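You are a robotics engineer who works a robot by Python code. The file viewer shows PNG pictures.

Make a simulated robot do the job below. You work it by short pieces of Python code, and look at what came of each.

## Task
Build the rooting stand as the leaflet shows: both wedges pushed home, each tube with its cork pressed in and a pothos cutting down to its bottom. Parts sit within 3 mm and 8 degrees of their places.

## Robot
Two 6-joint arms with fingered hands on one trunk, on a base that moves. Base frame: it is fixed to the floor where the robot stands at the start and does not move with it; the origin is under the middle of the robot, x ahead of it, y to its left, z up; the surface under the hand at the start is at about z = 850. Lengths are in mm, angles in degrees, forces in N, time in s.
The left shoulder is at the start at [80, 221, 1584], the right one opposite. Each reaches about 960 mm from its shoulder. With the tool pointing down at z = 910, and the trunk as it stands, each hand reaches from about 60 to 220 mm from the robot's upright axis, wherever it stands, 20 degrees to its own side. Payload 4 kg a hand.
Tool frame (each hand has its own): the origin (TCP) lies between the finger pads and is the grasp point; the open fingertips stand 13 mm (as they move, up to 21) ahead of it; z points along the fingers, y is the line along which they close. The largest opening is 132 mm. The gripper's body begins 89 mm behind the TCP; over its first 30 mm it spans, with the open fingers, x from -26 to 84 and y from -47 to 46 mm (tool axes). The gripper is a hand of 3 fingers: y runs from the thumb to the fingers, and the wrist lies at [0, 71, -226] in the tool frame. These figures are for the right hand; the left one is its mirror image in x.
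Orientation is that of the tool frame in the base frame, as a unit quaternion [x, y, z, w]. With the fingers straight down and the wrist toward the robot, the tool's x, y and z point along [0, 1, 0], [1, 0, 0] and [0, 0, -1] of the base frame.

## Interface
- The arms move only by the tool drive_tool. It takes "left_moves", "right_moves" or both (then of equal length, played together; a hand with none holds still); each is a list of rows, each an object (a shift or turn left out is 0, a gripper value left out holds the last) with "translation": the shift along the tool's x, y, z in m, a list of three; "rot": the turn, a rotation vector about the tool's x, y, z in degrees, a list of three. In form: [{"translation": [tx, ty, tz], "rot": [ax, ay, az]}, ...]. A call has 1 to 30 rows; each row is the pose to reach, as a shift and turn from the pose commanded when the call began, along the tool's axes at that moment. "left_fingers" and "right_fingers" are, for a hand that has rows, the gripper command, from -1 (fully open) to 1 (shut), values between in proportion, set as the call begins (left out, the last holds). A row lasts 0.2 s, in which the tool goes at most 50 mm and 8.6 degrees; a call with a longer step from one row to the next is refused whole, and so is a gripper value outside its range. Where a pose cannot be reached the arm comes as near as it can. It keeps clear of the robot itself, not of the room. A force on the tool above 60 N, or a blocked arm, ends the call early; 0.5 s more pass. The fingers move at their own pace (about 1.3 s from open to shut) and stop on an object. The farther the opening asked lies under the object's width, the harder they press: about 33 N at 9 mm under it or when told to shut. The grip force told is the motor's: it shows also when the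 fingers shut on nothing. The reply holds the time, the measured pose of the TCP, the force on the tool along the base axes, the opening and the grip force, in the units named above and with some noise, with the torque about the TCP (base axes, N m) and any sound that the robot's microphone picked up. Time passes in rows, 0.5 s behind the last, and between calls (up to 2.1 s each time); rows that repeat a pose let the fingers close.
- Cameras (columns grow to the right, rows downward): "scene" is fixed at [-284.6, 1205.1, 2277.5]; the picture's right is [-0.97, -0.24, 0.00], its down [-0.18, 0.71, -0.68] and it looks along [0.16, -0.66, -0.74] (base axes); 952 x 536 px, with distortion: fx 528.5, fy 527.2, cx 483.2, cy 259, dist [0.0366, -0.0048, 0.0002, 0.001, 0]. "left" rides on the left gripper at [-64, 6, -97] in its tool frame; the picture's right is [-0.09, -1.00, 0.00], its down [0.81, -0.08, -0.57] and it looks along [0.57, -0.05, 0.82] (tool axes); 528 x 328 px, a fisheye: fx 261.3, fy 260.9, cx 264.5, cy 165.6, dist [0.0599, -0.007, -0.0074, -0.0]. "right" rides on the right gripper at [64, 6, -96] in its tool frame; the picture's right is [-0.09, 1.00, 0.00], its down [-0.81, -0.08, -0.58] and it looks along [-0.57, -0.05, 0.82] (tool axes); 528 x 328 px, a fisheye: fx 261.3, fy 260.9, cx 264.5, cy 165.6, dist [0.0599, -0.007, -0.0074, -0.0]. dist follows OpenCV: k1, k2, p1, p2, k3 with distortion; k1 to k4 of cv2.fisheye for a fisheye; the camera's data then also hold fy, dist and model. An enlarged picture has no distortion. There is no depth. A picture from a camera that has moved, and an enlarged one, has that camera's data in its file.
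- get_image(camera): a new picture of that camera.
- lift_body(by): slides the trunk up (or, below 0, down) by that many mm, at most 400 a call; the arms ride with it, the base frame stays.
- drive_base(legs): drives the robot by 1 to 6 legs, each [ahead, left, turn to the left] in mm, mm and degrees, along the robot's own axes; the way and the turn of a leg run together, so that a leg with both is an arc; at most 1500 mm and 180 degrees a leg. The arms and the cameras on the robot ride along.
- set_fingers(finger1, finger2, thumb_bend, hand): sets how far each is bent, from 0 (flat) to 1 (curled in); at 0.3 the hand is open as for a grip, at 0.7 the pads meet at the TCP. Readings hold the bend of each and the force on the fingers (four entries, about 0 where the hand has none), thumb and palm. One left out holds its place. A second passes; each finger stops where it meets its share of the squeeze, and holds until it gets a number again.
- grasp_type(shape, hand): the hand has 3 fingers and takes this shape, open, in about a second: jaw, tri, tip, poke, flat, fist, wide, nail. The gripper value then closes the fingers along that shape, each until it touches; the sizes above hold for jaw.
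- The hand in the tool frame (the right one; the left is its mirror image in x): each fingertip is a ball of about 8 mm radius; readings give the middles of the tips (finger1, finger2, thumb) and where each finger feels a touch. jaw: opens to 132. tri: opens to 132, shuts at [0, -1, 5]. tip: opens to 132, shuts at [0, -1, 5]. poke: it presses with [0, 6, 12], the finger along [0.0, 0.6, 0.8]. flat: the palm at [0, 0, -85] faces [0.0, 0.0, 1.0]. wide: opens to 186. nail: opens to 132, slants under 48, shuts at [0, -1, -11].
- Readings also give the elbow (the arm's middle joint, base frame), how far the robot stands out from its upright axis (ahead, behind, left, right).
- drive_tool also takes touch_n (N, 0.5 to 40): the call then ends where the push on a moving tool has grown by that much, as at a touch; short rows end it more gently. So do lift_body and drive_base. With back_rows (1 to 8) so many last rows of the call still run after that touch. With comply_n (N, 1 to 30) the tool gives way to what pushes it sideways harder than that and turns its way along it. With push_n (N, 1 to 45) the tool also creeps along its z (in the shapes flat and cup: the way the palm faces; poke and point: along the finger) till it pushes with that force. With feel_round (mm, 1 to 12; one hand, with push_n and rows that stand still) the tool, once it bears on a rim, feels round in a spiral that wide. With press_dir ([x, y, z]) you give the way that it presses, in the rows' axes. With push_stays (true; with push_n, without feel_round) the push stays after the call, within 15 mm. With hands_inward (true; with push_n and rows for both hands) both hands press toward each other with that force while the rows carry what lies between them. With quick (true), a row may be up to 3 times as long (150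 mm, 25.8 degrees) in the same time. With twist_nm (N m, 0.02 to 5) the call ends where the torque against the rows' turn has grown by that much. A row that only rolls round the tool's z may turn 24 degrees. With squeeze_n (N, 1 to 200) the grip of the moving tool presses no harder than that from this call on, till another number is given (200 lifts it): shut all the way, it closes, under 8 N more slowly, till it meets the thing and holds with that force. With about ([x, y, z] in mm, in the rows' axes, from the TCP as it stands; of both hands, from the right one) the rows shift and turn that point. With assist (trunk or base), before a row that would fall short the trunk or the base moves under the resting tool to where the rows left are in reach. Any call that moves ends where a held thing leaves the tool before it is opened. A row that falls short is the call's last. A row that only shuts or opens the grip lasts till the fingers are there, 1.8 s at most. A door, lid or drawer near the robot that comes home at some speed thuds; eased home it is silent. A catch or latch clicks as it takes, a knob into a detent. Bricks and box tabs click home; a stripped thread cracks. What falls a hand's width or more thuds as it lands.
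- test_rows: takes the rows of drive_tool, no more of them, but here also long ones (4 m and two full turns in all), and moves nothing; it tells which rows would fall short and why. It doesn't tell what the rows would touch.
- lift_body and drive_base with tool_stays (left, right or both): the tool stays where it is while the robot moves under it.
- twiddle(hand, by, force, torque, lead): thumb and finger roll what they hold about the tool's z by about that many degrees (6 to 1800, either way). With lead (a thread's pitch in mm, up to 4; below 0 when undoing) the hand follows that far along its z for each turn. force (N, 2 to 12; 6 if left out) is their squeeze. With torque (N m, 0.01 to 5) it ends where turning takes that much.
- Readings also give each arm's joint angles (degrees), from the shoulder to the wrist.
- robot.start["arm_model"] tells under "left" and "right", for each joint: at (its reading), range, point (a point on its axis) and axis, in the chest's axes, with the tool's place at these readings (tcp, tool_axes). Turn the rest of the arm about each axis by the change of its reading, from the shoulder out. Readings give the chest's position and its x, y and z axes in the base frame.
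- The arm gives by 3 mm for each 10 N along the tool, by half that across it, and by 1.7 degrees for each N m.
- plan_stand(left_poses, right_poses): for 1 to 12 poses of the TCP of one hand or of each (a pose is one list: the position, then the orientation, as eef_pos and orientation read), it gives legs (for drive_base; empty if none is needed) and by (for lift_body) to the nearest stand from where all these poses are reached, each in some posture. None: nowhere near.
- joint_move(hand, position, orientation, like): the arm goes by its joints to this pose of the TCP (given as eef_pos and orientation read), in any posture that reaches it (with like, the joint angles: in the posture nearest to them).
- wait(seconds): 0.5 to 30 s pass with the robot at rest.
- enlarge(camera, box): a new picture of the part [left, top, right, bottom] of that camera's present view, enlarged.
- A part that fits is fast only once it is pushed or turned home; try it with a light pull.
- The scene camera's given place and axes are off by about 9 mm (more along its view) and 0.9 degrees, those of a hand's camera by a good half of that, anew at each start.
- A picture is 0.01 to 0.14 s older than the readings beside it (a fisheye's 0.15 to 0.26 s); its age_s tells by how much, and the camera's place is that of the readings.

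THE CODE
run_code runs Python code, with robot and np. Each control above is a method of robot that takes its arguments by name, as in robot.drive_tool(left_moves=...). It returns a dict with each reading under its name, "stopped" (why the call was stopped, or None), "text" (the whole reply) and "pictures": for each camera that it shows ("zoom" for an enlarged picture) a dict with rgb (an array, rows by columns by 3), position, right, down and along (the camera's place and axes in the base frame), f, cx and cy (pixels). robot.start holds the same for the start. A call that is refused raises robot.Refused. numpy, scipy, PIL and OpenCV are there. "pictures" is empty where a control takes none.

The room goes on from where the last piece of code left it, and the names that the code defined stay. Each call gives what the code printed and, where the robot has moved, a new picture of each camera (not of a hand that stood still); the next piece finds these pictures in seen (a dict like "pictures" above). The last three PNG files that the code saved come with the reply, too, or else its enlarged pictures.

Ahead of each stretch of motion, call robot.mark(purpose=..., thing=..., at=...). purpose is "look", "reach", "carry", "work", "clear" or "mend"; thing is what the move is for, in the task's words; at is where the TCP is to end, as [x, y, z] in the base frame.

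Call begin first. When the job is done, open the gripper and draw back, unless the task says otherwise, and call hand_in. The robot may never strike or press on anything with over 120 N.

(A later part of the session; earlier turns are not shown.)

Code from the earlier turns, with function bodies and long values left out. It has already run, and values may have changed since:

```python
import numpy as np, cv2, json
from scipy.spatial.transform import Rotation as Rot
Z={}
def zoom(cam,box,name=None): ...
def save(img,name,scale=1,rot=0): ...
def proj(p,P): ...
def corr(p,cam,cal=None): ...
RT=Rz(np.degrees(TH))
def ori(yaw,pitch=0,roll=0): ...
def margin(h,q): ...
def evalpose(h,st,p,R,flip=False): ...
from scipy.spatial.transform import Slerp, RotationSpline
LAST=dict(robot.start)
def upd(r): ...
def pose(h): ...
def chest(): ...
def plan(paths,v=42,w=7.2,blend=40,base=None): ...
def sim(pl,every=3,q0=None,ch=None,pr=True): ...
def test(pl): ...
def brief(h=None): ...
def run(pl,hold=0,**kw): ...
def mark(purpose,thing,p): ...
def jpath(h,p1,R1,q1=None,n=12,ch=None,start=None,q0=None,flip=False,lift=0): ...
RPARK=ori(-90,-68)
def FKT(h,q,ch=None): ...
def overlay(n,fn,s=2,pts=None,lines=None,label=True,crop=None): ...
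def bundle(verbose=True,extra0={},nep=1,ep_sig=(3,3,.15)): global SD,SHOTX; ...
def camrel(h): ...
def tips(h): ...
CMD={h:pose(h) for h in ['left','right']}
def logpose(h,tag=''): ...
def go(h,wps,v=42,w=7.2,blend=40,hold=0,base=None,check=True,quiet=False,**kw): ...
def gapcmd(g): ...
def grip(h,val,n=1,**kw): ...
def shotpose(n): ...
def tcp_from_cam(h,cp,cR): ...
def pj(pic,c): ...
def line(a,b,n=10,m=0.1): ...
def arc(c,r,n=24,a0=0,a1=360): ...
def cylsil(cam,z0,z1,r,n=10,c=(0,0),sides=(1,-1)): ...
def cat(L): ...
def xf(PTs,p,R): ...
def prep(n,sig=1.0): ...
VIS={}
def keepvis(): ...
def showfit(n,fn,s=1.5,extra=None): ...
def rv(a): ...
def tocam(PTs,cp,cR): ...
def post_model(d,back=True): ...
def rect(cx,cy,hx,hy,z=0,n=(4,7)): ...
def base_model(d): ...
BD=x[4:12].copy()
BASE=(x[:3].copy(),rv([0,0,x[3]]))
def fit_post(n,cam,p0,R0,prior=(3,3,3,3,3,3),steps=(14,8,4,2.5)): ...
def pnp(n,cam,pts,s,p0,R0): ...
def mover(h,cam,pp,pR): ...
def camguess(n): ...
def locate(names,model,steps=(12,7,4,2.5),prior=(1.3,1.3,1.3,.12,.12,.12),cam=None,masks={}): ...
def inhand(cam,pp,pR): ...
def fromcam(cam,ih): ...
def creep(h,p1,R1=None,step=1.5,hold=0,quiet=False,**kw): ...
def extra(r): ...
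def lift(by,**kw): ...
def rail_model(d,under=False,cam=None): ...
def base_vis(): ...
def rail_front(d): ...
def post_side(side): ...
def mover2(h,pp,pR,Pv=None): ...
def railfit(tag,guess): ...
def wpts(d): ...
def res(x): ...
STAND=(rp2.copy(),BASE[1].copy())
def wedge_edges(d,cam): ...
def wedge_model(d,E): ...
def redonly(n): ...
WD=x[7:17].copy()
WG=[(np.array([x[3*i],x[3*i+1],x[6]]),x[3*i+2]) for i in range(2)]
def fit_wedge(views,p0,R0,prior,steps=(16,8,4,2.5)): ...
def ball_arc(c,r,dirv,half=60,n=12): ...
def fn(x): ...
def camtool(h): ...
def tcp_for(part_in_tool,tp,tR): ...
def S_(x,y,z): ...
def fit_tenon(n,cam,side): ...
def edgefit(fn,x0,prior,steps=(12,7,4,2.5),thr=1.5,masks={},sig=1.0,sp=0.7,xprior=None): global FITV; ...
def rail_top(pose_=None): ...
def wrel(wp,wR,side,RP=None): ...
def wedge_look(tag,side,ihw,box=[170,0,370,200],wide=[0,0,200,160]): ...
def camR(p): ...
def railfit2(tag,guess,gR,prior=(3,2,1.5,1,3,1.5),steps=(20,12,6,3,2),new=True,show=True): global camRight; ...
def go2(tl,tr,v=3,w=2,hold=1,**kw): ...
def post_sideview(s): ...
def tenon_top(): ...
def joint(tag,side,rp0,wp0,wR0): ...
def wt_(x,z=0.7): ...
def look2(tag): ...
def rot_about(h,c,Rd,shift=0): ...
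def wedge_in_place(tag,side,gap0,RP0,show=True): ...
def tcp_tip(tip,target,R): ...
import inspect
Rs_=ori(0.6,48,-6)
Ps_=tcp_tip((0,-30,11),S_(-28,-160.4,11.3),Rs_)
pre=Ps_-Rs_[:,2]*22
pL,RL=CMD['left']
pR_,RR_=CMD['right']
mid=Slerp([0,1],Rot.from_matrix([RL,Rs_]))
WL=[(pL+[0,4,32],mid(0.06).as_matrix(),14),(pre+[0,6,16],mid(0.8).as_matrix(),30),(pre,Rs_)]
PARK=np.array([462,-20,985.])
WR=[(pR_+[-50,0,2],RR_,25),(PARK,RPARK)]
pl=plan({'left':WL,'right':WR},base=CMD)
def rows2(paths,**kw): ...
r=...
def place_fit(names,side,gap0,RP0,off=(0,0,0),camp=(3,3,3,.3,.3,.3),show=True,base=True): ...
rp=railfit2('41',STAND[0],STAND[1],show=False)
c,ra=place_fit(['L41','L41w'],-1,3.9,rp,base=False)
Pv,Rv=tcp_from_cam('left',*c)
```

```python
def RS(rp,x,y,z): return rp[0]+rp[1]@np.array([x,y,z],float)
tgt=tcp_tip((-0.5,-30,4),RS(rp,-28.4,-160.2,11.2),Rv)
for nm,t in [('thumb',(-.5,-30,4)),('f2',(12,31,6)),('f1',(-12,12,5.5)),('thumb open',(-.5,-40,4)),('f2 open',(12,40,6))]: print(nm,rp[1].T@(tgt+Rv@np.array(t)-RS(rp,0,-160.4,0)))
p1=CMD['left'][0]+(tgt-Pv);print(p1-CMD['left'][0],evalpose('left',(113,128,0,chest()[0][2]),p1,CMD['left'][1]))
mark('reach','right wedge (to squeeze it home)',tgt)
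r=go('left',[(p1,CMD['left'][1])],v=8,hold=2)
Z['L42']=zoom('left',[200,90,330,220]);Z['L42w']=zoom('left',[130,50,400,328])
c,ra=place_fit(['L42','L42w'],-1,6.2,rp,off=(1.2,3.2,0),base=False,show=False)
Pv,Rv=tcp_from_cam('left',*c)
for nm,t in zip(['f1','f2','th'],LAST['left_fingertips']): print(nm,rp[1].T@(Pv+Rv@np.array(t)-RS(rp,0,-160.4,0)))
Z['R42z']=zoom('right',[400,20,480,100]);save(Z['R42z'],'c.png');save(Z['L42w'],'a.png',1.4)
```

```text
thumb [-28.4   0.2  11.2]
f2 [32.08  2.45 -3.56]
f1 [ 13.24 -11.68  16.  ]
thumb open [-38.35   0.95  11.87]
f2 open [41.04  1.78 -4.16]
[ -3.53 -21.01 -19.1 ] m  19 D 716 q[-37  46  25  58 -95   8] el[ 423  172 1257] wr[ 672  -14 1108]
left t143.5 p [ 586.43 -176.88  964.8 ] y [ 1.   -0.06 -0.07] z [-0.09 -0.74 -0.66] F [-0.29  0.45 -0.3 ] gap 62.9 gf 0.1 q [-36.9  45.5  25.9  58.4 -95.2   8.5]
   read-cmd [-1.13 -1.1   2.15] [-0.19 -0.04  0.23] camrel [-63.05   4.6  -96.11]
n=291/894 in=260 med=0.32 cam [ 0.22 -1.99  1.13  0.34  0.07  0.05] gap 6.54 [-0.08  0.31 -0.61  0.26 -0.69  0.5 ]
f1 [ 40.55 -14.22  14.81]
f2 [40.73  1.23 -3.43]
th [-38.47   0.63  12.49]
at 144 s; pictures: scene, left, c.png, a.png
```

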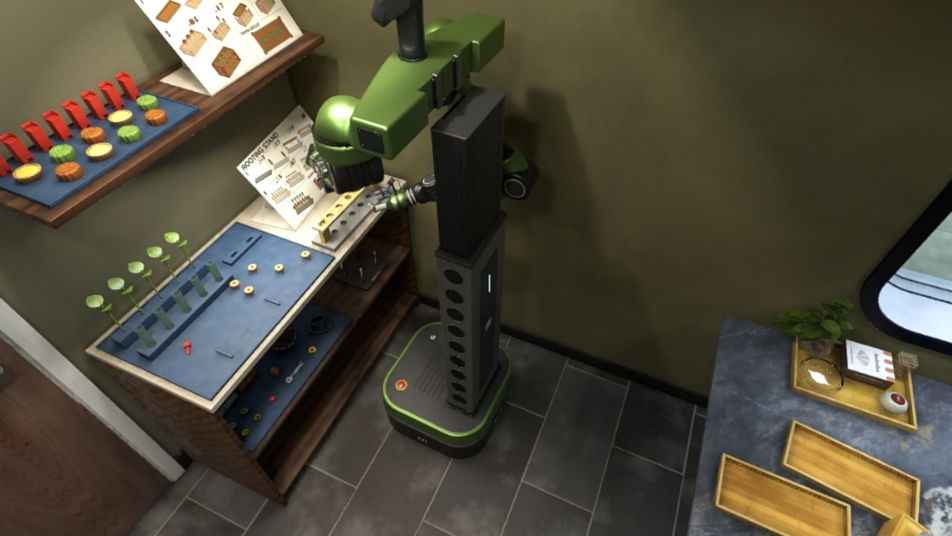

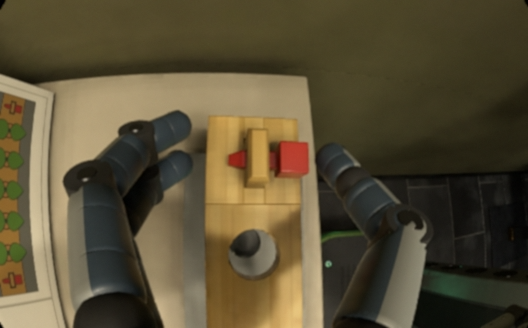

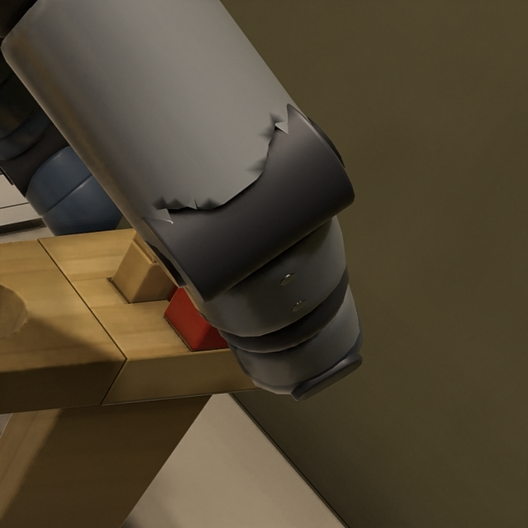

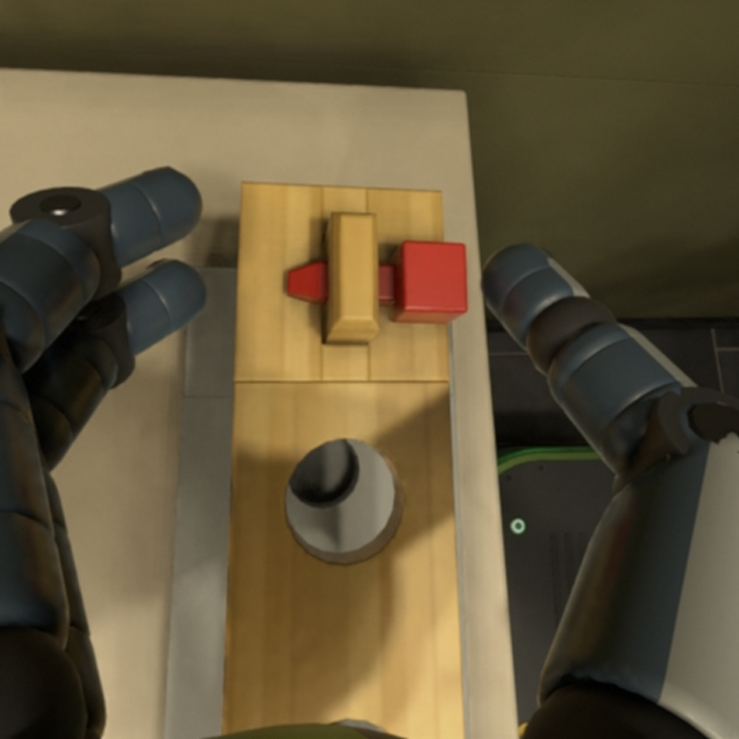

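```python
mark('work','right wedge: push home',pose('left')[0])
r=grip('left',1,n=5,squeeze_n=22)
print(r['text'][-700:])
Z['L43']=zoom('left',[200,90,330,220]);Z['L43w']=zoom('left',[130,50,400,328])
save(Z['L43'],'a.png',1.4)
Z['R43z']=zoom('right',[400,20,480,100]);save(Z['R43z'],'c.png')
```

```text
left t147.0 p [ 586.08 -177.15  965.3 ] y [ 1.   -0.06 -0.07] z [-0.09 -0.74 -0.66] F [ 0.92 -0.02  0.1 ] gap 31.6 gf 22.0 q [-37.   44.8  27.4  58.5 -95.4   9.3]
   tips [[-11.8, 10.0, 5.0], [12.1, 28.8, 4.3], [-0.6, -26.0, 2.8]] ff [10.6, 10.4, 0.1, 0.0, 20.6, 0.1] [('left_touch', [[-10.6, 5.1, 5.2], [12.1, 24.7, 4.7], [-0.3, -19.8, 3.2]])]
e: [0.06, 0.09, 0.0]
right_moment: [0.04, 0.0, -0.02]
right_finger_gap: 35.0
right_gripper_force: 0.1
right_shape: jaw
right_bend: [0.6, 0.6, 0.59]
right_finger forces: [0.0, 0.0, 0.1, 0.0, 0.0, 0.0]
right_fingertips: [[11.8, 25.3, 4.7], [-11.7, 26.1, 4.5], [-0.5, -26.1, 3.8]]
right_joint angles: [-2.0, -48.0, 0.0, 120.0, 85.9, -38.1, 5.9]
right_elbow: [-77.9, -88.5, 1211.9]
left joints allow a turn about the tool's z of: [200.0, -140.0]
trunk travel left (down, up): [-743.0, 97.0]
robot x, y, heading: [135.0, 109.3, -11.4]
stands out: [624.0, 290.0, 319.0, 333.0]
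chest position: [136.7, 103.5, 1491.1]
chest axes: [[0.9806, -0.1961, -0.0014], [0.1961, 0.9806, 0.0012], [0.0012, -0.0015, 1.0]]
at 147 s; pictures: scene, left, a.png, c.png
```

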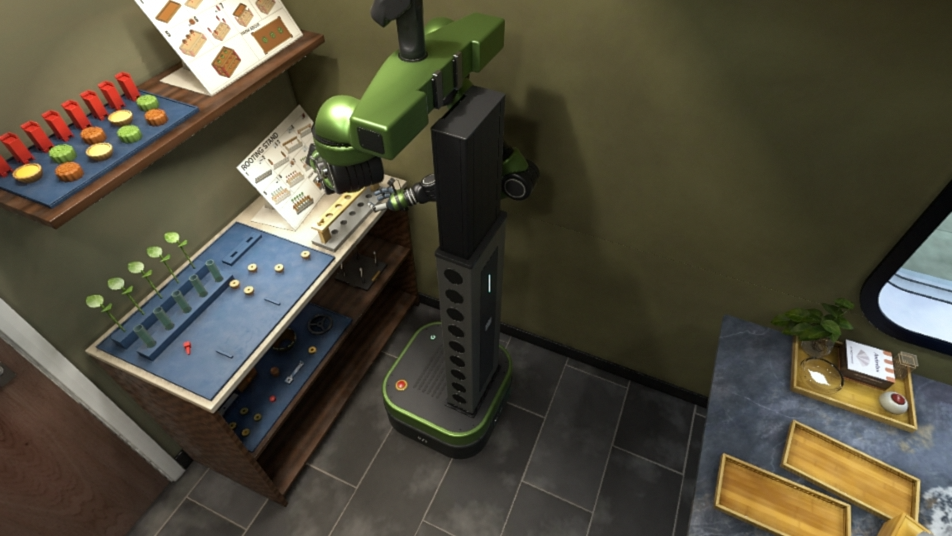

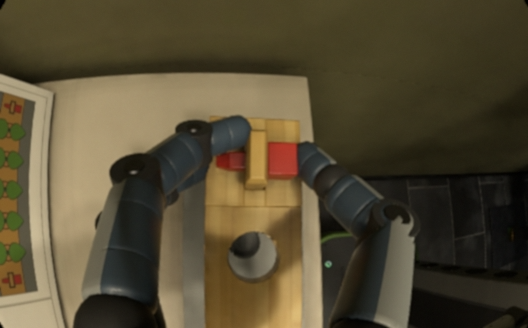

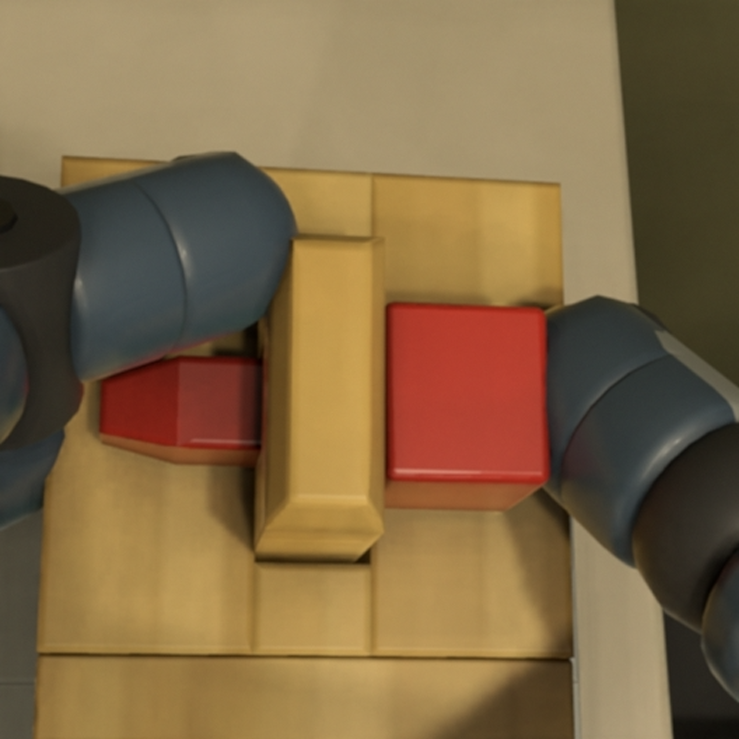

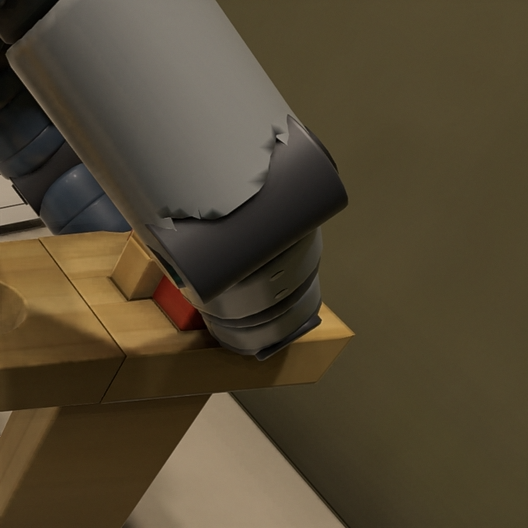

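```python
c,ra=place_fit(['L43','L43w'],-1,0.2,(rp[0]+[0,0,0],rp[1]),off=(1.2,2.2,.5),base=False,show=False)
Z['L43z']=zoom('left',[235,130,295,190]);save(Z['L43z'],'a.png',1.4)
print(WG[0])
wp2,wR2=WG[0][0],WG[0][1]
for st in [(113,128),(113,300),(113,380),(113,420)]:
  for tz in [1490,1530]:
    print(st,tz,'pick',evalpose('left',st+(0,tz),np.array([684.6,694.3,876]),ori(229,0,0)))
    print(st,tz,'  ins',evalpose('left',st+(0,tz),S_(-20,160.4,18),ori(100,0,0)))
    print(st,tz,'  sqz',evalpose('left',st+(0,tz),tgt+[0,320.8,0],Rs_))
```

```text
n=275/894 in=227 med=0.36 cam [ 0.64 -2.04 -1.46  0.48  0.11  0.63] gap -0.01 [ 0.67  0.42 -0.56  0.47 -0.02  0.37]
(array([684.56, 694.32, 856.96]), np.float64(139.09919305145758))
(113, 128) 1490 pick m  13 D 658 q[  33   25   60  -14  -47 -159] el[ 348  455 1167] wr[ 630  641 1102]
(113, 128) 1490   ins m  28 D 482 q[-21   1 108  34 -87 126] el[ 229  333 1116] wr[ 542  213 1194]
(113, 128) 1490   sqz m -17 D 620 q[  -5   17   73   52 -132    5] el[ 332  336 1143] wr[ 673  308 1107]
(113, 128) 1530 pick m  16 D 682 q[  33   27   50  -16  -39 -156] el[ 359  462 1215] wr[ 630  641 1102]
(113, 128) 1530   ins m  33 D 507 q[-21   0 103  34 -81 122] el[ 223  335 1156] wr[ 542  213 1194]
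(113, 128) 1530   sqz m -12 D 646 q[  -5   18   65   47 -127   -2] el[ 339  336 1186] wr[ 673  308 1107]
(113, 300) 1490 pick m  32 D 602 q[  15   12   79  -25  -59 -139] el[ 300  551 1132] wr[ 630  641 1102]
(113, 300) 1490   ins m  30 D 555 q[-41  14  91  25 -74 141] el[ 286  436 1137] wr[ 542  213 1194]
(113, 300) 1490   sqz m   0 D 655 q[ -24   25   62   57 -114   15] el[ 363  444 1166] wr[ 673  308 1107]
(113, 300) 1530 pick m  36 D 628 q[  15   13   71  -27  -52 -136] el[ 306  552 1174] wr[ 630  641 1102]
(113, 300) 1530   ins m  33 D 577 q[-41  14  86  26 -69 138] el[ 283  438 1175] wr[ 542  213 1194]
(113, 300) 1530   sqz m   5 D 679 q[ -24   27   51   55 -110    7] el[ 373  439 1213] wr[ 673  308 1107]
(113, 380) 1490 pick m  42 D 591 q[   5   10   82  -30  -64 -130] el[ 289  610 1128] wr[ 630  641 1102]
(113, 380) 1490   ins m  26 D 603 q[-48  23  79  22 -68 146] el[ 311  466 1161] wr[ 542  213 1194]
(113, 380) 1490   sqz m   9 D 685 q[ -31   33   48   58 -105   14] el[ 388  479 1196] wr[ 673  308 1107]
(113, 380) 1530 pick m  46 D 618 q[   5   11   74  -32  -58 -126] el[ 294  610 1169] wr[ 630  641 1102]
(113, 380) 1530   ins m  29 D 624 q[-48  23  72  23 -62 143] el[ 310  467 1200] wr[ 542  213 1194]
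(113, 380) 1530   sqz m  15 D 708 q[ -31   37   34   56 -100    5] el[ 407  468 1255] wr[ 673  308 1107]
(113, 420) 1490 pick m  47 D 589 q[   0    9   82  -32  -67 -125] el[ 287  641 1127] wr[ 630  641 1102]
(113, 420) 1490   ins m  24 D 629 q[-50  28  70  21 -64 147] el[ 323  478 1179] wr[ 542  213 1194]
(113, 420) 1490   sqz m  14 D 703 q[ -34   39   38   58 -100   12] el[ 406  491 1223] wr[ 673  308 1107]
(113, 420) 1530 pick m  51 D 616 q[   0   10   75  -34  -61 -121] el[ 293  641 1169] wr[ 630  641 1102]
(113, 420) 1530   ins m  27 D 649 q[-50  28  64  22 -58 144] el[ 323  477 1219] wr[ 542  213 1194]
(113, 420) 1530   sqz far 725
at 147 s; pictures: a.png
```

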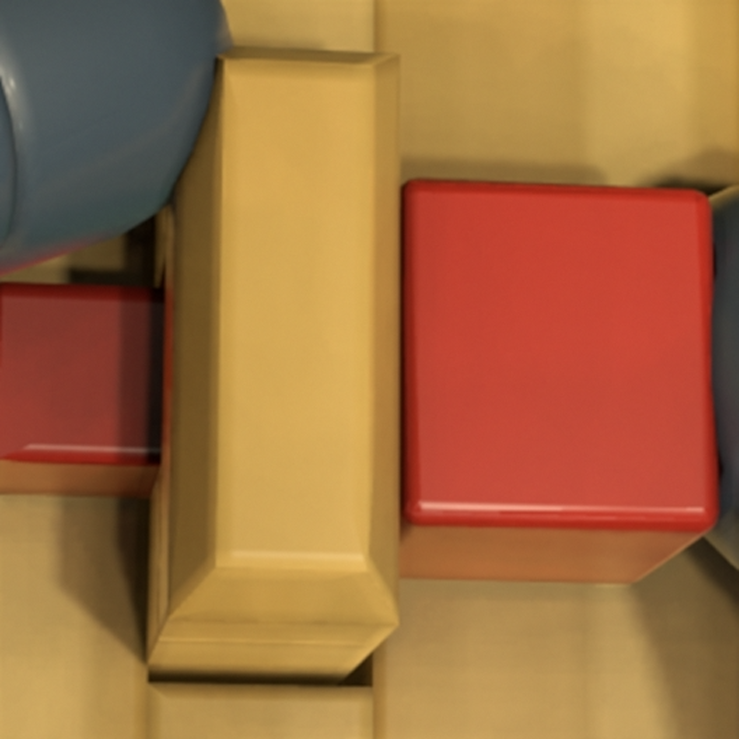

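```python
for st in [(113,240),(113,270),(113,300)]:
    print('=====',st)
    for tz in [1430,1460,1490]: print(tz,'pick w',evalpose('left',st+(0,tz),np.array([687,689,876]),ori(25,0,0)))
    for tz in [1490,1540,1585]: print(tz,'ins',evalpose('left',st+(0,tz),S_(-30,160.4,18),ori(-114,0,0)))
    for tz in [1540,1585]:
        for R_ in [(0.6,48,-6),(0.6,58,-4)]: print(tz,'sqz',R_,evalpose('left',st+(0,tz),tgt+[0,320.8,0],ori(*R_)))
    for tz in [1420,1460]:
        print(tz,'hole1',evalpose('left',st+(0,tz),S_(0,-112.3,16),ori(100,0,0)),'| up',evalpose('left',st+(0,tz),S_(0,-112.3,125),ori(100,0,0))[:32])
        print(tz,'hole5',evalpose('left',st+(0,tz),S_(0,112.3,16),ori(100,0,0)),'| up',evalpose('left',st+(0,tz),S_(0,112.3,125),ori(100,0,0))[:52])
        for yaw in [100,130,160]: print(tz,'tube5',yaw,evalpose('left',st+(0,tz),np.array([765,746,966.]),ori(yaw,0,0)))
print(robot.start['text'][:1500] if 'text' in robot.start else '')
```

```text
===== (113, 240)
1430 pick w m  -8 D 696 q[  25   41   42    0 -124    0] el[ 438  577 1175] wr[ 743  719 1102]
1460 pick w m  -1 D 710 q[  25   44   32    0 -116    0] el[ 450  583 1220] wr[ 743  719 1102]
1490 pick w far 726
1490 ins m  -1 D 584 q[ -49   20   84  -40 -117  -79] el[ 294  338 1150] wr[ 516   79 1194]
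1540 ins m   4 D 611 q[ -49   19   76  -38 -110  -74] el[ 292  340 1199] wr[ 516   79 1194]
1585 ins m  10 D 638 q[ -49   20   68  -37 -104  -69] el[ 294  337 1246] wr[ 516   79 1194]
1540 sqz (0.6, 48, -6) m   0 D 669 q[ -18   23   56   52 -115    4] el[ 360  406 1210] wr[ 673  308 1107]
1540 sqz (0.6, 58, -4) m   2 D 677 q[ -15   22   52   57 -113   -6] el[ 357  415 1207] wr[ 665  333 1078]
1585 sqz (0.6, 48, -6) m   6 D 699 q[ -18   27   40   49 -108   -5] el[ 384  398 1271] wr[ 673  308 1107]
1585 sqz (0.6, 58, -4) m   9 D 708 q[ -15   28   33   53 -105  -17] el[ 391  406 1274] wr[ 665  333 1078]
1420 hole1 m  21 D 682 q[-54  47  50  19 -61 150] el[ 363  219 1190] wr[ 565  -59 1192] | up m  16 D 653 q[-54  50  62  17 -7
1420 hole5 m  28 D 529 q[-38  18  98  26 -85 143] el[ 308  366 1076] wr[ 563  165 1192] | up m  15 D 492 q[-38  26 106  26 -99 150] el[ 344  338 
1420 tube5 100 m   9 D 699 q[  33   52   40   38 -106   74] el[ 455  631 1219] wr[ 745  816 1192]
1420 tube5 130 m  21 D 665 q[ 33  42  57  40 -93 102] el[ 423  613 1170] wr[ 712  800 1192]
1420 tube5 160 m  35 D 634 q[ 32  36  69  31 -79 130] el[ 401  592 1140] wr[ 691  770 1192]
1460 hole1 m  24 D 696 q[-54  47  42  21 -54 147] el[ 364  217 1234] wr[ 565  -59 1192] | up m  18 D 662 q[-54  48  59  18 -7
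1460 hole5 m  31 D 548 q[-38  16  93  26 -79 140] el[ 300  372 1112] wr[ 563  165 1192] | up m  21 D 504 q[-38  23 104  26 -94 147] el[ 329  350 
1460 tube5 100 m  16 D 714 q[ 33  54  28  37 -98  68] el[ 463  636 1273] wr[ 745  816 1192]
1460 tube5 130 m  26 D 680 q[ 33  42  51  40 -88  98] el[ 423  613 1210] wr[ 712  800 1192]
1460 tube5 160 m  41 D 649 q[ 32  35  64  32 -74 126] el[ 398  590 1176] wr[ 691  770 1192]
===== (113, 270)
1430 pick w m -11 D 685 q[  22   38   48    2 -127    3] el[ 429  590 1160] wr[ 743  719 1102]
1460 pick w m  -4 D 700 q[  22   40   40    2 -120    3] el[ 438  593 1199] wr[ 743  719 1102]
1490 pick w m   4 D 716 q[  22   45   25    2 -110    3] el[ 457  601 1252] wr[ 743  719 1102]
1490 ins m  -1 D 604 q[ -51   23   78  -39 -116  -76] el[ 303  347 1162] wr[ 516   79 1194]
1540 ins m   4 D 630 q[ -51   23   70  -37 -110  -71] el[ 302  348 1211] wr[ 516   79 1194]
1585 ins m  11 D 656 q[ -51   24   61  -36 -104  -65] el[ 305  343 1259] wr[ 516   79 1194]
1540 sqz (0.6, 48, -6) m   3 D 676 q[ -21   25   53   53 -112    5] el[ 368  423 1217] wr[ 673  308 1107]
1540 sqz (0.6, 58, -4) m   5 D 683 q[ -18   24   49   58 -109   -5] el[ 365  432 1213] wr[ 665  333 1078]
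1585 sqz (0.6, 48, -6) m  10 D 706 q[ -21   30   35   50 -104   -5] el[ 396  412 1282] wr[ 673  308 1107]
1585 sqz (0.6, 58, -4) m  13 D 714 q[ -18   32   27   55 -101  -17] el[ 405  419 1287] wr[ 665  333 1078]
1420 hole1 m  22 D 705 q[-56  54  36  19 -54 149] el[ 371  223 1230] wr[ 565  -59 1192] | up m  16 D 677 q[-55  55  52  17 -7
1420 hole5 m  27 D 547 q[-41  21  94  24 -82 145] el[ 316  379 1084] wr[ 563  165 1192] | up m  18 D 511 q[-41  28 102  24 -97 151] el[ 348  352 
1420 tube5 100 m   7 D 685 q[  30   47   48   39 -107   78] el[ 447  642 1195] wr[ 745  816 1192]
1420 tube5 130 m  21 D 651 q[ 31  39  63  39 -94 105] el[ 417  626 1155] wr[ 712  800 1192]
1420 tube5 160 m  35 D 620 q[ 29  33  74  29 -80 133] el[ 395  606 1128] wr[ 691  770 1192]
1460 hole1 m   1 D 719 q[-56  66   4  27 -36 138] el[ 390  195 1345] wr[ 565  -59 1192] | up m  18 D 686 q[-55  54  48  17 -6
1460 hole5 m  29 D 565 q[-41  19  89  25 -77 142] el[ 309  386 1120] wr[ 563  165 1192] | up m  23 D 522 q[-41  25  99  24 -91 149] el[ 334  364 
1460 tube5 100 m  13 D 699 q[  30   48   40   38 -102   73] el[ 450  644 1239] wr[ 745  816 1192]
1460 tube5 130 m  26 D 666 q[ 31  39  57  39 -89 101] el[ 415  625 1193] wr[ 712  800 1192]
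1460 tube5 160 m  40 D 635 q[ 29  32  68  30 -74 130] el[ 391  603 1164] wr[ 691  770 1192]
===== (113, 300)
1430 pick w m -13 D 676 q[  20   36   53    4 -128    7] el[ 422  604 1148] wr[ 743  719 1102]
1460 pick w m  -7 D 691 q[  20   37   45    4 -122    6] el[ 429  606 1184] wr[ 743  719 1102]
1490 pick w m   0 D 707 q[  20   40   35    4 -115    6] el[ 442  611 1228] wr[ 743  719 1102]
1490 ins m   0 D 625 q[ -53   27   72  -38 -116  -73] el[ 311  355 1176] wr[ 516   79 1194]
1540 ins m   5 D 650 q[ -53   28   63  -36 -109  -67] el[ 312  354 1226] wr[ 516   79 1194]
1585 ins m  12 D 675 q[ -53   29   53  -35 -102  -62] el[ 317  347 1277] wr[ 516   79 1194]
1540 sqz (0.6, 48, -6) m   6 D 685 q[ -24   28   48   54 -109    5] el[ 377  437 1226] wr[ 673  308 1107]
1540 sqz (0.6, 58, -4) m   9 D 691 q[ -21   26   45   59 -106   -5] el[ 374  447 1222] wr[ 665  333 1078]
1585 sqz (0.6, 48, -6) m  14 D 714 q[ -24   35   27   51 -100   -6] el[ 412  422 1300] wr[ 673  308 1107]
1585 sqz (0.6, 58, -4) far 722
1420 hole1 far 728 | up m  17 D 702 q[-57  62  38  17 -6
1420 hole5 m  25 D 565 q[-43  24  89  23 -80 146] el[ 324  392 1094] wr[ 563  165 1192] | up m  19 D 530 q[-43  31  97  23 -94 152] el[ 351  366 
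1420 tube5 100 m   6 D 671 q[  28   44   55   40 -108   82] el[ 441  655 1177] wr[ 745  816 1192]
1420 tube5 130 m  21 D 637 q[ 28  36  68  39 -94 108] el[ 411  640 1142] wr[ 712  800 1192]
1420 tube5 160 m  35 D 607 q[ 26  31  77  28 -80 136] el[ 389  620 1119] wr[ 691  770 1192]
1460 hole1 far 742 | up m  19 D 710 q[-57  62  32  18 -5
1460 hole5 m  28 D 582 q[-43  22  84  24 -74 144] el[ 317  398 1129] wr[ 563  165 1192] | up m  21 D 541 q[-43  28  95  23 -89 150] el[ 340  377 
1460 tube5 100 m  12 D 686 q[  28   44   48   39 -103   77] el[ 441  655 1217] wr[ 745  816 1192]
1460 tube5 130 m  26 D 652 q[ 28  36  62  39 -89 104] el[ 408  638 1179] wr[ 712  800 1192]
1460 tube5 160 m  39 D 623 q[ 26  30  73  29 -75 133] el[ 384  618 1155] wr[ 691  770 1192]
time: 0.0
left_eef_pos: [728.8, 220.7, 1083.1]
left_orientation: [0.685, 0.686, 0.175, 0.174]
left_wrist_force: [0.2, -0.5, -1.0]
left_moment: [0.01, 0.02, -0.02]
left_finger_gap: 132.2
left_gripper_force: 0.1
left_shape: jaw
left_bend: [0.3, 0.3, 0.3]
left_finger forces: [0.0, 0.0, 0.1, 0.1, 0.0, 0.1]
left_fingertips: [[-11.8, 74.0, 4.5], [11.9, 74.2, 5.3], [0.4, -75.7, 3.6]]
left_joint angles: [0.0, 36.5, 0.0, 62.0, 0.0, -109.8, 0.0]
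left_elbow: [335.1, 219.5, 1305.5]
right_eef_pos: [672.0, -119.8, 1081.6]
right_orientation: [0.707, 0.707, 0.0, -0.001]
right_wrist_force: [-0.3, 0.0, -0.7]
right_moment: [0.02, 0.01, -0.02]
right_finger_gap: 132.0
right_gripper_force: 0.2
right_shape: jaw
right_bend: [0.3, 0.3, 0.3]
right_finger forces: [0.0, 0.0, 0.0, 0.0, 0.0, 0.0]
right_fingertips: [[11.6, 74.1, 4.8], [-12.0, 73.9, 5.3], [-0.4, -75.1, 3.6]]
right_joint angles: [-8.7, 60.1, 0.0, 15.9, 6.1, -115.4, 9.3]
right_elbow: [422.6, -169.6, 1429.5]
trunk travel left (down, up): [-836.0, 4.0]
robot x, y, heading: [1.7, -2.2, 0.0]
stands out: [807.0, 290.0, 293.0, 302.0]
chest position: [5.9, 1.5, 1583.1]
chest axes: [[1.0, 0.0, -0.0039], [0.0, 1.0, -0.0003], [0.0039, 0.0003, 1.0]]
at 147 s; pictures: none, as the robot has not moved
```

```python
for st in [(113,280),(113,310)]:
    print('=====',st)
    for tz in [1510,1530,1550]:
        for (pi,ro) in [(0,5),(0,7),(-5,6)]:
            print(tz,pi,ro,'pick',evalpose('left',st+(0,tz),np.array([687,689,874]),ori(25,pi,ro))[:48],'|pre',evalpose('left',st+(0,tz),np.array([687,689,910]),ori(25,pi,ro))[:12],'|up',evalpose('left',st+(0,tz),np.array([660,600,990]),ori(0,pi,ro))[:12],'|ins',evalpose('left',st+(0,tz),S_(-30,160.4,18),ori(-114,pi,ro))[:12],evalpose('left',st+(0,tz),S_(-65,160.4,25),ori(-114,pi,ro))[:12])
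        print(tz,'sqz',evalpose('left',st+(0,tz),tgt+[0,320.8,0],ori(.6,52,-5))[:48],evalpose('left',st+(0,tz),tgt+[0,340.8,20],ori(.6,52,-5))[:48])
        for yaw in [0,-30,-60,-90]: print('   mid',yaw,[evalpose('left',st+(0,tz),np.array([580,u,985.]),ori(yaw,0,6))[:6] for u in (550,400,250)],[evalpose('left',st+(0,tz),np.array([580,u,985.]),ori(yaw,0,25))[:6] for u in (550,400,250)])
```

```text
===== (113, 280)
1510 0 5 pick m   6 D 705 q[  21   38   36    2 -108    4] el[ |pre m  -2 D 685  |up m -22 D 600  |ins m   2 D 610  m  -1 D 588 
1510 0 7 pick m   6 D 698 q[  21   35   41    2 -109    4] el[ |pre m  -2 D 678  |up m -21 D 592  |ins m   2 D 607  m  -1 D 584 
1510 -5 6 pick m   6 D 704 q[  19   37   37   -1 -109    7] el[ |pre m  -2 D 683  |up m -21 D 593  |ins m   4 D 593  m   0 D 572 
1510 sqz m   1 D 661 q[ -21   23   59   58 -113    7] el[ m  -2 D 643 q[ -19   21   66   59 -117   10] el[
   mid 0 ['m -26 ', 'm -25 ', 'm -17 '] ['m -10 ', 'm  -9 ', 'm  -5 ']
   mid -30 ['m -19 ', 'm -25 ', 'm -22 '] ['m  -6 ', 'm  -9 ', 'm  -8 ']
   mid -60 ['m  -6 ', 'm -16 ', 'm -19 '] ['m   0 ', 'm  -4 ', 'm  -6 ']
   mid -90 ['m   8 ', 'm  -2 ', 'm  -8 '] ['m   8 ', 'm   3 ', 'm   0 ']
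1530 0 5 pick m  14 D 717 q[  21   42   23    2 -101    3] el[ |pre m   2 D 696  |up m -18 D 609  |ins m   5 D 621  m   0 D 599 
1530 0 7 pick m  11 D 710 q[  21   38   32    2 -103    4] el[ |pre m   2 D 689  |up m -17 D 602  |ins m   5 D 617  m   1 D 595 
1530 -5 6 pick m  13 D 715 q[  19   41   26   -1 -101    7] el[ |pre m   2 D 694  |up m -17 D 603  |ins m   7 D 604  m   3 D 583 
1530 sqz m   4 D 674 q[ -21   24   54   56 -111    3] el[ m   0 D 656 q[ -19   22   61   57 -115    7] el[
   mid 0 ['m -23 ', 'm -22 ', 'm -14 '] ['m  -7 ', 'm  -6 ', 'm  -2 ']
   mid -30 ['m -16 ', 'm -22 ', 'm -19 '] ['m  -3 ', 'm  -6 ', 'm  -5 ']
   mid -60 ['m  -3 ', 'm -13 ', 'm -16 '] ['m   3 ', 'm  -1 ', 'm  -3 ']
   mid -90 ['m  11 ', 'm   0 ', 'm  -5 '] ['m  11 ', 'm   6 ', 'm   3 ']
1550 0 5 pick far 729 |pre m   7 D 708  |up m -15 D 620  |ins m   7 D 632  m   3 D 610 
1550 0 7 pick far 722 |pre m   7 D 700  |up m -14 D 612  |ins m   8 D 628  m   4 D 606 
1550 -5 6 pick far 727 |pre m   7 D 706  |up m -14 D 614  |ins m  10 D 615  m   6 D 594 
1550 sqz m   6 D 687 q[ -21   26   47   55 -108   -1] el[ m   1 D 669 q[ -19   23   56   56 -113    3] el[
   mid 0 ['m -20 ', 'm -19 ', 'm -11 '] ['m  -3 ', 'm  -3 ', 'm   0 ']
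   mid -30 ['m -13 ', 'm -18 ', 'm -16 '] ['m   0 ', 'm  -3 ', 'm  -2 ']
   mid -60 ['m  -1 ', 'm -10 ', 'm -13 '] ['m   7 ', 'm   1 ', 'm   0 ']
   mid -90 ['m  14 ', 'm   3 ', 'm  -2 '] ['m  15 ', 'm   9 ', 'm   6 ']
===== (113, 310)
1510 0 5 pick m   4 D 697 q[  19   34   41    4 -111    7] el[ |pre m  -4 D 677  |up m -22 D 595  |ins m   3 D 631  m  -1 D 609 
1510 0 7 pick m   4 D 690 q[  18   32   46    4 -111    7] el[ |pre m  -3 D 669  |up m -21 D 588  |ins m   3 D 627  m   0 D 605 
1510 -5 6 pick m   4 D 696 q[  16   34   42    1 -111   10] el[ |pre m  -3 D 676  |up m -22 D 590  |ins m   5 D 614  m   1 D 593 
1510 sqz m   5 D 670 q[ -24   25   55   58 -110    8] el[ m   0 D 651 q[ -22   23   63   59 -114   11] el[
   mid 0 ['m -27 ', 'm -24 ', 'm -15 '] ['m -10 ', 'm  -9 ', 'm  -4 ']
   mid -30 ['m -21 ', 'm -25 ', 'm -21 '] ['m  -7 ', 'm  -9 ', 'm  -7 ']
   mid -60 ['m  -8 ', 'm -17 ', 'm -18 '] ['m   0 ', 'm  -5 ', 'm  -6 ']
   mid -90 ['m   6 ', 'm  -4 ', 'm  -8 '] ['m   7 ', 'm   2 ', 'm   0 ']
1530 0 5 pick m   9 D 709 q[  19   37   33    4 -105    6] el[ |pre m   0 D 688  |up m -19 D 605  |ins m   6 D 641  m   1 D 620 
1530 0 7 pick m   9 D 702 q[  18   34   39    4 -106    7] el[ |pre m   0 D 680  |up m -18 D 598  |ins m   6 D 637  m   2 D 615 
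1530 -5 6 pick m  10 D 708 q[  16   37   34    1 -105   10] el[ |pre m   0 D 687  |up m -18 D 600  |ins m   8 D 624  m   4 D 603 
1530 sqz m   7 D 682 q[ -24   27   50   57 -108    4] el[ m   2 D 664 q[ -22   24   58   58 -112    7] el[
   mid 0 ['m -23 ', 'm -21 ', 'm -12 '] ['m  -7 ', 'm  -5 ', 'm  -1 ']
   mid -30 ['m -18 ', 'm -22 ', 'm -18 '] ['m  -4 ', 'm  -6 ', 'm  -4 ']
   mid -60 ['m  -6 ', 'm -14 ', 'm -15 '] ['m   2 ', 'm  -2 ', 'm  -3 ']
   mid -90 ['m   9 ', 'm  -1 ', 'm  -5 '] ['m  10 ', 'm   5 ', 'm   3 ']
1550 0 5 pick far 721 |pre m   5 D 699  |up m -16 D 616  |ins m   8 D 651  m   4 D 630 
1550 0 7 pick m  16 D 714 q[ 18  38  28   4 -99   6] el[ 435   |pre m   5 D 692  |up m -15 D 608  |ins m   9 D 647  m   5 D 626 
1550 -5 6 pick far 720 |pre m   5 D 698  |up m -15 D 610  |ins m  11 D 635  m   6 D 614 
1550 sqz m  10 D 695 q[ -24   29   43   56 -105   -1] el[ m   5 D 676 q[ -22   25   52   57 -110    4] el[
   mid 0 ['m -20 ', 'm -18 ', 'm  -9 '] ['m  -3 ', 'm  -2 ', 'm   2 ']
   mid -30 ['m -15 ', 'm -19 ', 'm -14 '] ['m   0 ', 'm  -3 ', 'm  -1 ']
   mid -60 ['m  -3 ', 'm -11 ', 'm -12 '] ['m   5 ', 'm   1 ', 'm   0 ']
   mid -90 ['m  11 ', 'm   1 ', 'm  -2 '] ['m  13 ', 'm   8 ', 'm   6 ']
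at 147 s; pictures: none, as the robot has not moved
```

```python
mark('clear','right wedge',pose('left')[0]+[0,0,54])
r=grip('left',gapcmd(62),n=1)
if LAST['left_finger_gap']>55:
    lift(54,tool_stays='right')
    Z['L44']=zoom('left',[200,50,330,180]);Z['L44w']=zoom('left',[130,50,400,328]);save(Z['L44'],'a.png',1.2)
    Z['R44z']=zoom('right',[400,20,480,100]);save(Z['R44z'],'c.png')
```

```text
left t148.1 p [ 585.35 -177.09  965.7 ] y [ 1.   -0.06 -0.07] z [-0.09 -0.74 -0.67] F [0.18 0.14 0.7 ] gap 62.0 gf 0.1 q [-36.9  44.9  27.3  58.5 -95.6   9.2]
   tips [[-12.6, 37.2, 5.1], [11.6, 40.6, 5.2], [-0.2, -40.5, 4.2]] ff [0.0, 0.1, 0.0, 0.1, 0.0, 0.0] []
left t149.7 p [ 586.24 -177.43 1019.8 ] y [ 1.   -0.06 -0.07] z [-0.09 -0.74 -0.67] F [ 0.45 -0.22  0.9 ] gap 62.1 gf 0.0 q [-36.9  44.7  28.   58.5 -95.8   9.6]
right t149.7 p [462.75 -19.83 984.7 ] y [-0. -1.  0.] z [ 0.93 -0.   -0.37] F [0.45 0.29 0.  ] gap 35.0 gf 0.0 q [ -1.5 -44.1 109.1  94.7 -38.6  -5.4]
[ 113.92  128.15 1543.4 ] [-797.0, 43.0]
at 150 s; pictures: scene, left, a.png, c.png
```

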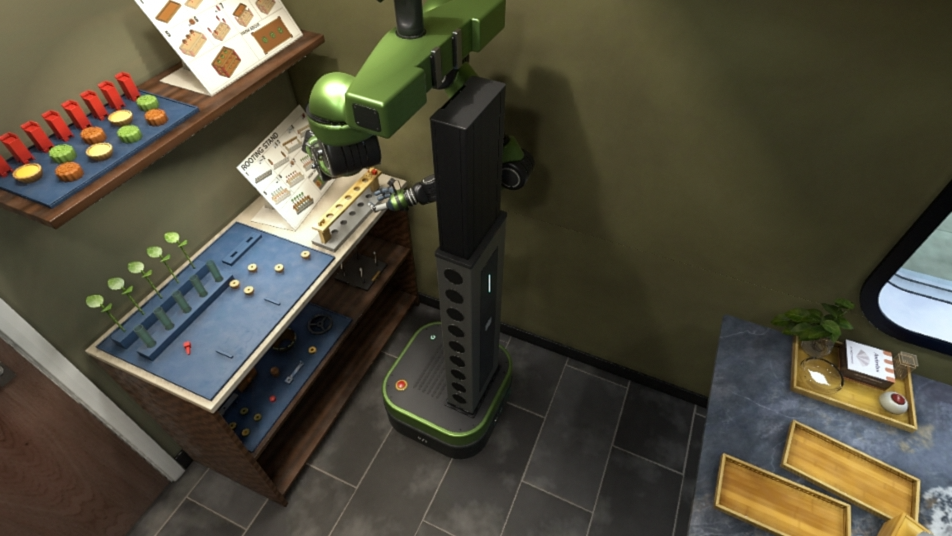

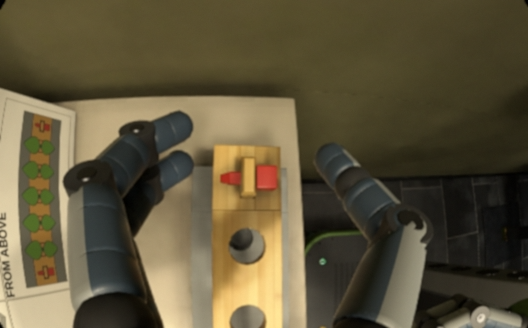

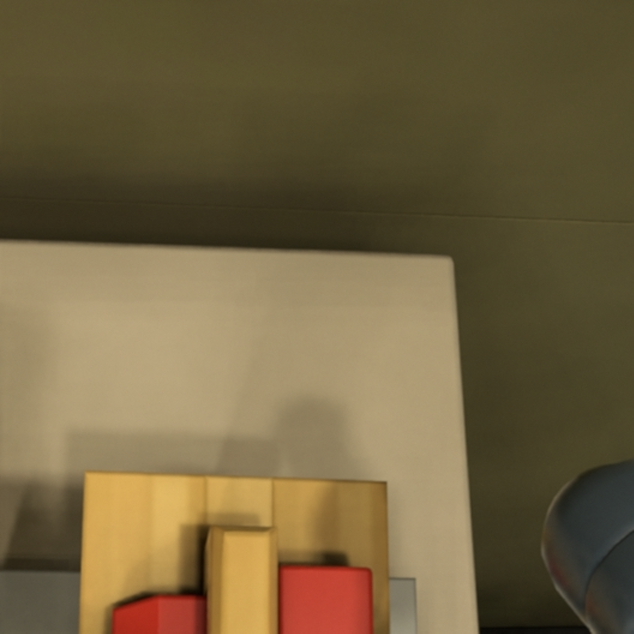

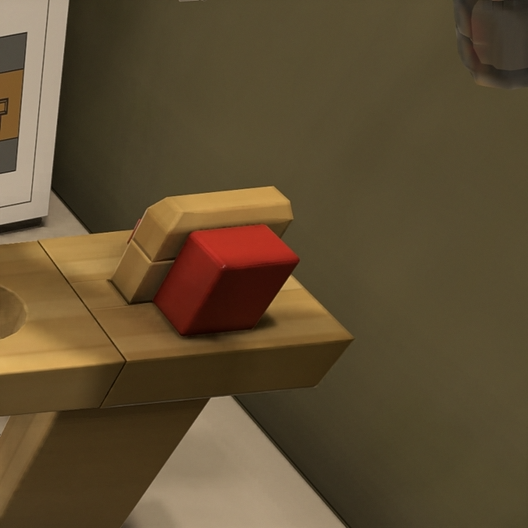

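```python
def drive(dn,du):
    c0=chest();r=upd(robot.drive_base(legs=[[dn,du,0]]));extra(r);c1=chest()
    dR=c1[1]@c0[1].T
    for h in CMD: CMD[h]=(c1[0]+dR@(CMD[h][0]-c0[0]),dR@CMD[h][1])
    brief();print(c1[0],LAST['robot x, y, heading'],[ (pose(h)[0]-CMD[h][0]).round(1) for h in CMD]);return r
mark('reach','left wedge',pose('left')[0]+[0,182,0])
r=drive(0,182)
```

```text
left t151.0 p [ 585.25   11.61 1020.9 ] y [ 1.   -0.07 -0.07] z [-0.09 -0.74 -0.66] F [ 0.94 -0.12  0.6 ] gap 62.1 gf 0.0 q [-37.   44.9  27.7  58.5 -95.7   9.5]
right t151.0 p [462.1  168.05 985.9 ] y [-0.   -1.    0.01] z [ 0.93 -0.01 -0.37] F [ 1.06  0.83 -0.3 ] gap 35.1 gf 0.1 q [ -1.1 -44.1 109.1  94.5 -38.8  -5.3]
[ 112.32  320.22 1542.9 ] [170.6, 282.7, -11.2] [array([-0.7, -1.2,  4.5]), array([ 1.7, -0.4,  0.4])]
at 151 s; pictures: scene, right, left
```

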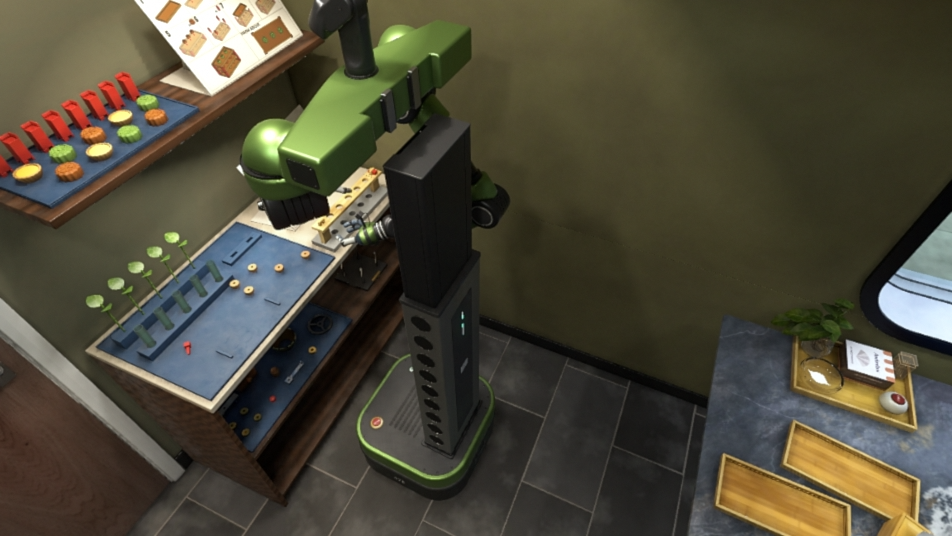

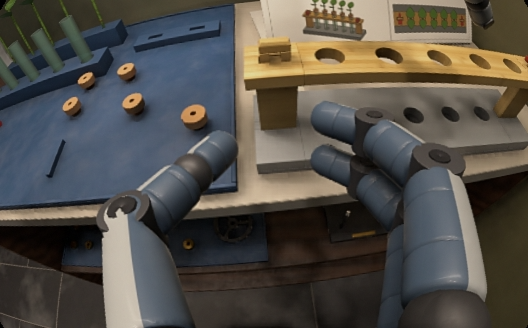

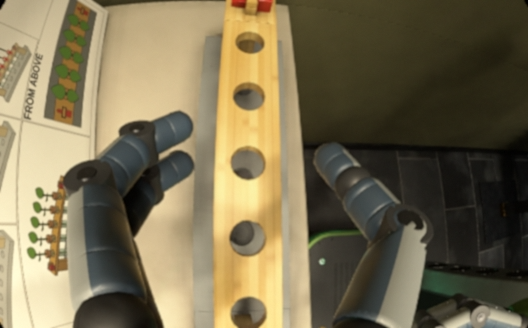

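```python
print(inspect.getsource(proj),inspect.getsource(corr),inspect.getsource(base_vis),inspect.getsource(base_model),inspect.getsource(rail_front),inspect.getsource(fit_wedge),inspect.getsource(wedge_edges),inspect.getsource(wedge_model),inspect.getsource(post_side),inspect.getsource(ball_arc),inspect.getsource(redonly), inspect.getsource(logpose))
def snap(cam,name):
    Z[name]=robot.get_image(camera=cam)['pictures'][cam];return Z[name]
def zoomat(cam,name,P,half,full=None):
    f=full or robot.get_image(camera=cam)['pictures'][cam]
    q=corr(f,cam);P=np.atleast_2d(P);uv=proj(q,P@RT.T).mean(0);H,W=f['rgb'].shape[:2]
    hx,hy=(half,half) if np.isscalar(half) else half
    u=np.clip(uv[0],hx,W-hx);v=np.clip(uv[1],hy,H-hy)
    Z[name]=zoom(cam,[u-hx,v-hy,u+hx,v+hy]);return Z[name]
Z['L45']=zoom('left',[170,0,330,160]);Z['L45w']=zoom('left',[160,150,338,328])
cl=locate(['L45','L45w'],cat([rail_top(rp),xf(base_model(BD),*BASE)]),prior=(4,4,3,.3,.3,.3),steps=(24,14,8,4,2.5));showfit('L45','a.png',1.1);showfit('L45w','b.png',1.1)
Pv,Rv=tcp_from_cam('left',*cl);print(Pv,pose('left')[0],CMD['left'][0])
```

```text
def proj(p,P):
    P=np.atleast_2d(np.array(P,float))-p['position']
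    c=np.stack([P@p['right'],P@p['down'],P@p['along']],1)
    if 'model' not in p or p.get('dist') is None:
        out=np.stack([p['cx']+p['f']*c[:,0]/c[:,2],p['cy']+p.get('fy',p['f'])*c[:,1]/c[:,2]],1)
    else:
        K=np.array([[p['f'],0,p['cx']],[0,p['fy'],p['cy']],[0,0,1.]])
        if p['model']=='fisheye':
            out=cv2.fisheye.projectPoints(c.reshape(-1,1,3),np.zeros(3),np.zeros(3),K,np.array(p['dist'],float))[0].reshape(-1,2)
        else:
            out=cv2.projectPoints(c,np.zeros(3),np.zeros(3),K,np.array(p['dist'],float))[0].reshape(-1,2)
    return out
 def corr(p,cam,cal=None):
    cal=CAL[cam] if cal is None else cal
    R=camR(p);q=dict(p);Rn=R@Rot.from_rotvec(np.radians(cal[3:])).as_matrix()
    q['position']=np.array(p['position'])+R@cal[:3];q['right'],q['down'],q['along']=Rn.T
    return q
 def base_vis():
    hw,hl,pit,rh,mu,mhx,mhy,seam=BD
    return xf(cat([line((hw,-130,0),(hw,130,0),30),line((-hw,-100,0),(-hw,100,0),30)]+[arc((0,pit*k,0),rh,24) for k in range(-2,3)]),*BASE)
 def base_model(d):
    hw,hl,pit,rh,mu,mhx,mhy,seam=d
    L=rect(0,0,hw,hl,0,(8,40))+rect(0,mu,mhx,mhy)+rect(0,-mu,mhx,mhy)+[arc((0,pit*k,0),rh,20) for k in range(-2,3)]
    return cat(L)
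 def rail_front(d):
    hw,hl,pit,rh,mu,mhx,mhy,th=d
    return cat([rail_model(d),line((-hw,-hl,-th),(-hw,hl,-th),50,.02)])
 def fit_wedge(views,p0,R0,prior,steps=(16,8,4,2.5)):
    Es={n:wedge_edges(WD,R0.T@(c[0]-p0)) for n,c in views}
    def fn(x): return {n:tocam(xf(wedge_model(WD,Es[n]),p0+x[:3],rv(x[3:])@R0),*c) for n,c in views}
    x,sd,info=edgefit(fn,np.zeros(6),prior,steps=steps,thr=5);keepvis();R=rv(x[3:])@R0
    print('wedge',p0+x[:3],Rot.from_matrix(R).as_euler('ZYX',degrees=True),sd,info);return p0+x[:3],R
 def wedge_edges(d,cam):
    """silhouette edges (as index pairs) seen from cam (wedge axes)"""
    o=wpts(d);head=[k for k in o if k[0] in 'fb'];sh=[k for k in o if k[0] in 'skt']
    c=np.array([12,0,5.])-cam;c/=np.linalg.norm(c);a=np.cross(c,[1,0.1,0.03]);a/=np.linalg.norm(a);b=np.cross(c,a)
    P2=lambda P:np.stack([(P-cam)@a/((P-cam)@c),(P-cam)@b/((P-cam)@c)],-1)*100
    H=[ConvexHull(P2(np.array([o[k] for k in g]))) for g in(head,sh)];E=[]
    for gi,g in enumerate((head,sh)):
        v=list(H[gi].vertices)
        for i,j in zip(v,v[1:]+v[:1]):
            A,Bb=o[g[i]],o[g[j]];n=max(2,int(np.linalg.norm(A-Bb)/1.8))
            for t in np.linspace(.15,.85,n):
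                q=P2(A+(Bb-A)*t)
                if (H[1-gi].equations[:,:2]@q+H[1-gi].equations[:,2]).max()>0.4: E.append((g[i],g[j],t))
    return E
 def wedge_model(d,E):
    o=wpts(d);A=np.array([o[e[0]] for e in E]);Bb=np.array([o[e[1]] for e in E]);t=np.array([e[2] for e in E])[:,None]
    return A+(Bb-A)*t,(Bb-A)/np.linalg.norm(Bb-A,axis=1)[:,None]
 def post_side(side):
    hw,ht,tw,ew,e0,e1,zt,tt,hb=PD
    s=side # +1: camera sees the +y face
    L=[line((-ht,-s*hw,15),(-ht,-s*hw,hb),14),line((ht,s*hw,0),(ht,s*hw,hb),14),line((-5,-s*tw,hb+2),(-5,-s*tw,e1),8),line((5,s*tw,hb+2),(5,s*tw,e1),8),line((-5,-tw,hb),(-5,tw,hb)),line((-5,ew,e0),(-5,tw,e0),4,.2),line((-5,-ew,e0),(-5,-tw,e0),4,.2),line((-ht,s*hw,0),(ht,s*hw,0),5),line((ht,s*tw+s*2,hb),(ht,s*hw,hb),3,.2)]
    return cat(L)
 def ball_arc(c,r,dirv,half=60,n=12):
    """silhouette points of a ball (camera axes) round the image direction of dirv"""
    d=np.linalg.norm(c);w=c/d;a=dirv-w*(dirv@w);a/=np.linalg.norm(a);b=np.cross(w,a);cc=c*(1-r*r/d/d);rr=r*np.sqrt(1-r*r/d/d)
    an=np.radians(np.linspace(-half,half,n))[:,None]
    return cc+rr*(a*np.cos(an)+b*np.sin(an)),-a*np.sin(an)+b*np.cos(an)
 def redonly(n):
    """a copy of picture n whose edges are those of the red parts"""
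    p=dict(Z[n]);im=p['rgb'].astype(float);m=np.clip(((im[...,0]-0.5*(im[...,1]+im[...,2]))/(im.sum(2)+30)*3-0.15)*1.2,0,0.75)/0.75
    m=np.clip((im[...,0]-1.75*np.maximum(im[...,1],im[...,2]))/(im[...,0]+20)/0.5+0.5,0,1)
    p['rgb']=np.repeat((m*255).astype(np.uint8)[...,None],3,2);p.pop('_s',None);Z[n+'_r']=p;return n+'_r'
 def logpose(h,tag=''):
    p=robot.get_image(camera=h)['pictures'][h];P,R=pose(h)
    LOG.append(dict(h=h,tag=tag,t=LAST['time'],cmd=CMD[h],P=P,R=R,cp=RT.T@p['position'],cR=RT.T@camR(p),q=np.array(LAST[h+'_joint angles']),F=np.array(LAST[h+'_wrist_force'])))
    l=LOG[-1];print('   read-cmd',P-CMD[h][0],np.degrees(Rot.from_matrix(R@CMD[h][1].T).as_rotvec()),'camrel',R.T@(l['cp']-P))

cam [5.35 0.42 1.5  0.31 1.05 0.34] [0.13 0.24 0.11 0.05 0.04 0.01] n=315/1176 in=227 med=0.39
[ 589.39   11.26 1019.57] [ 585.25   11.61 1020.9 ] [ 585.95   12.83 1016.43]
at 151 s; pictures: a.png, b.png
```

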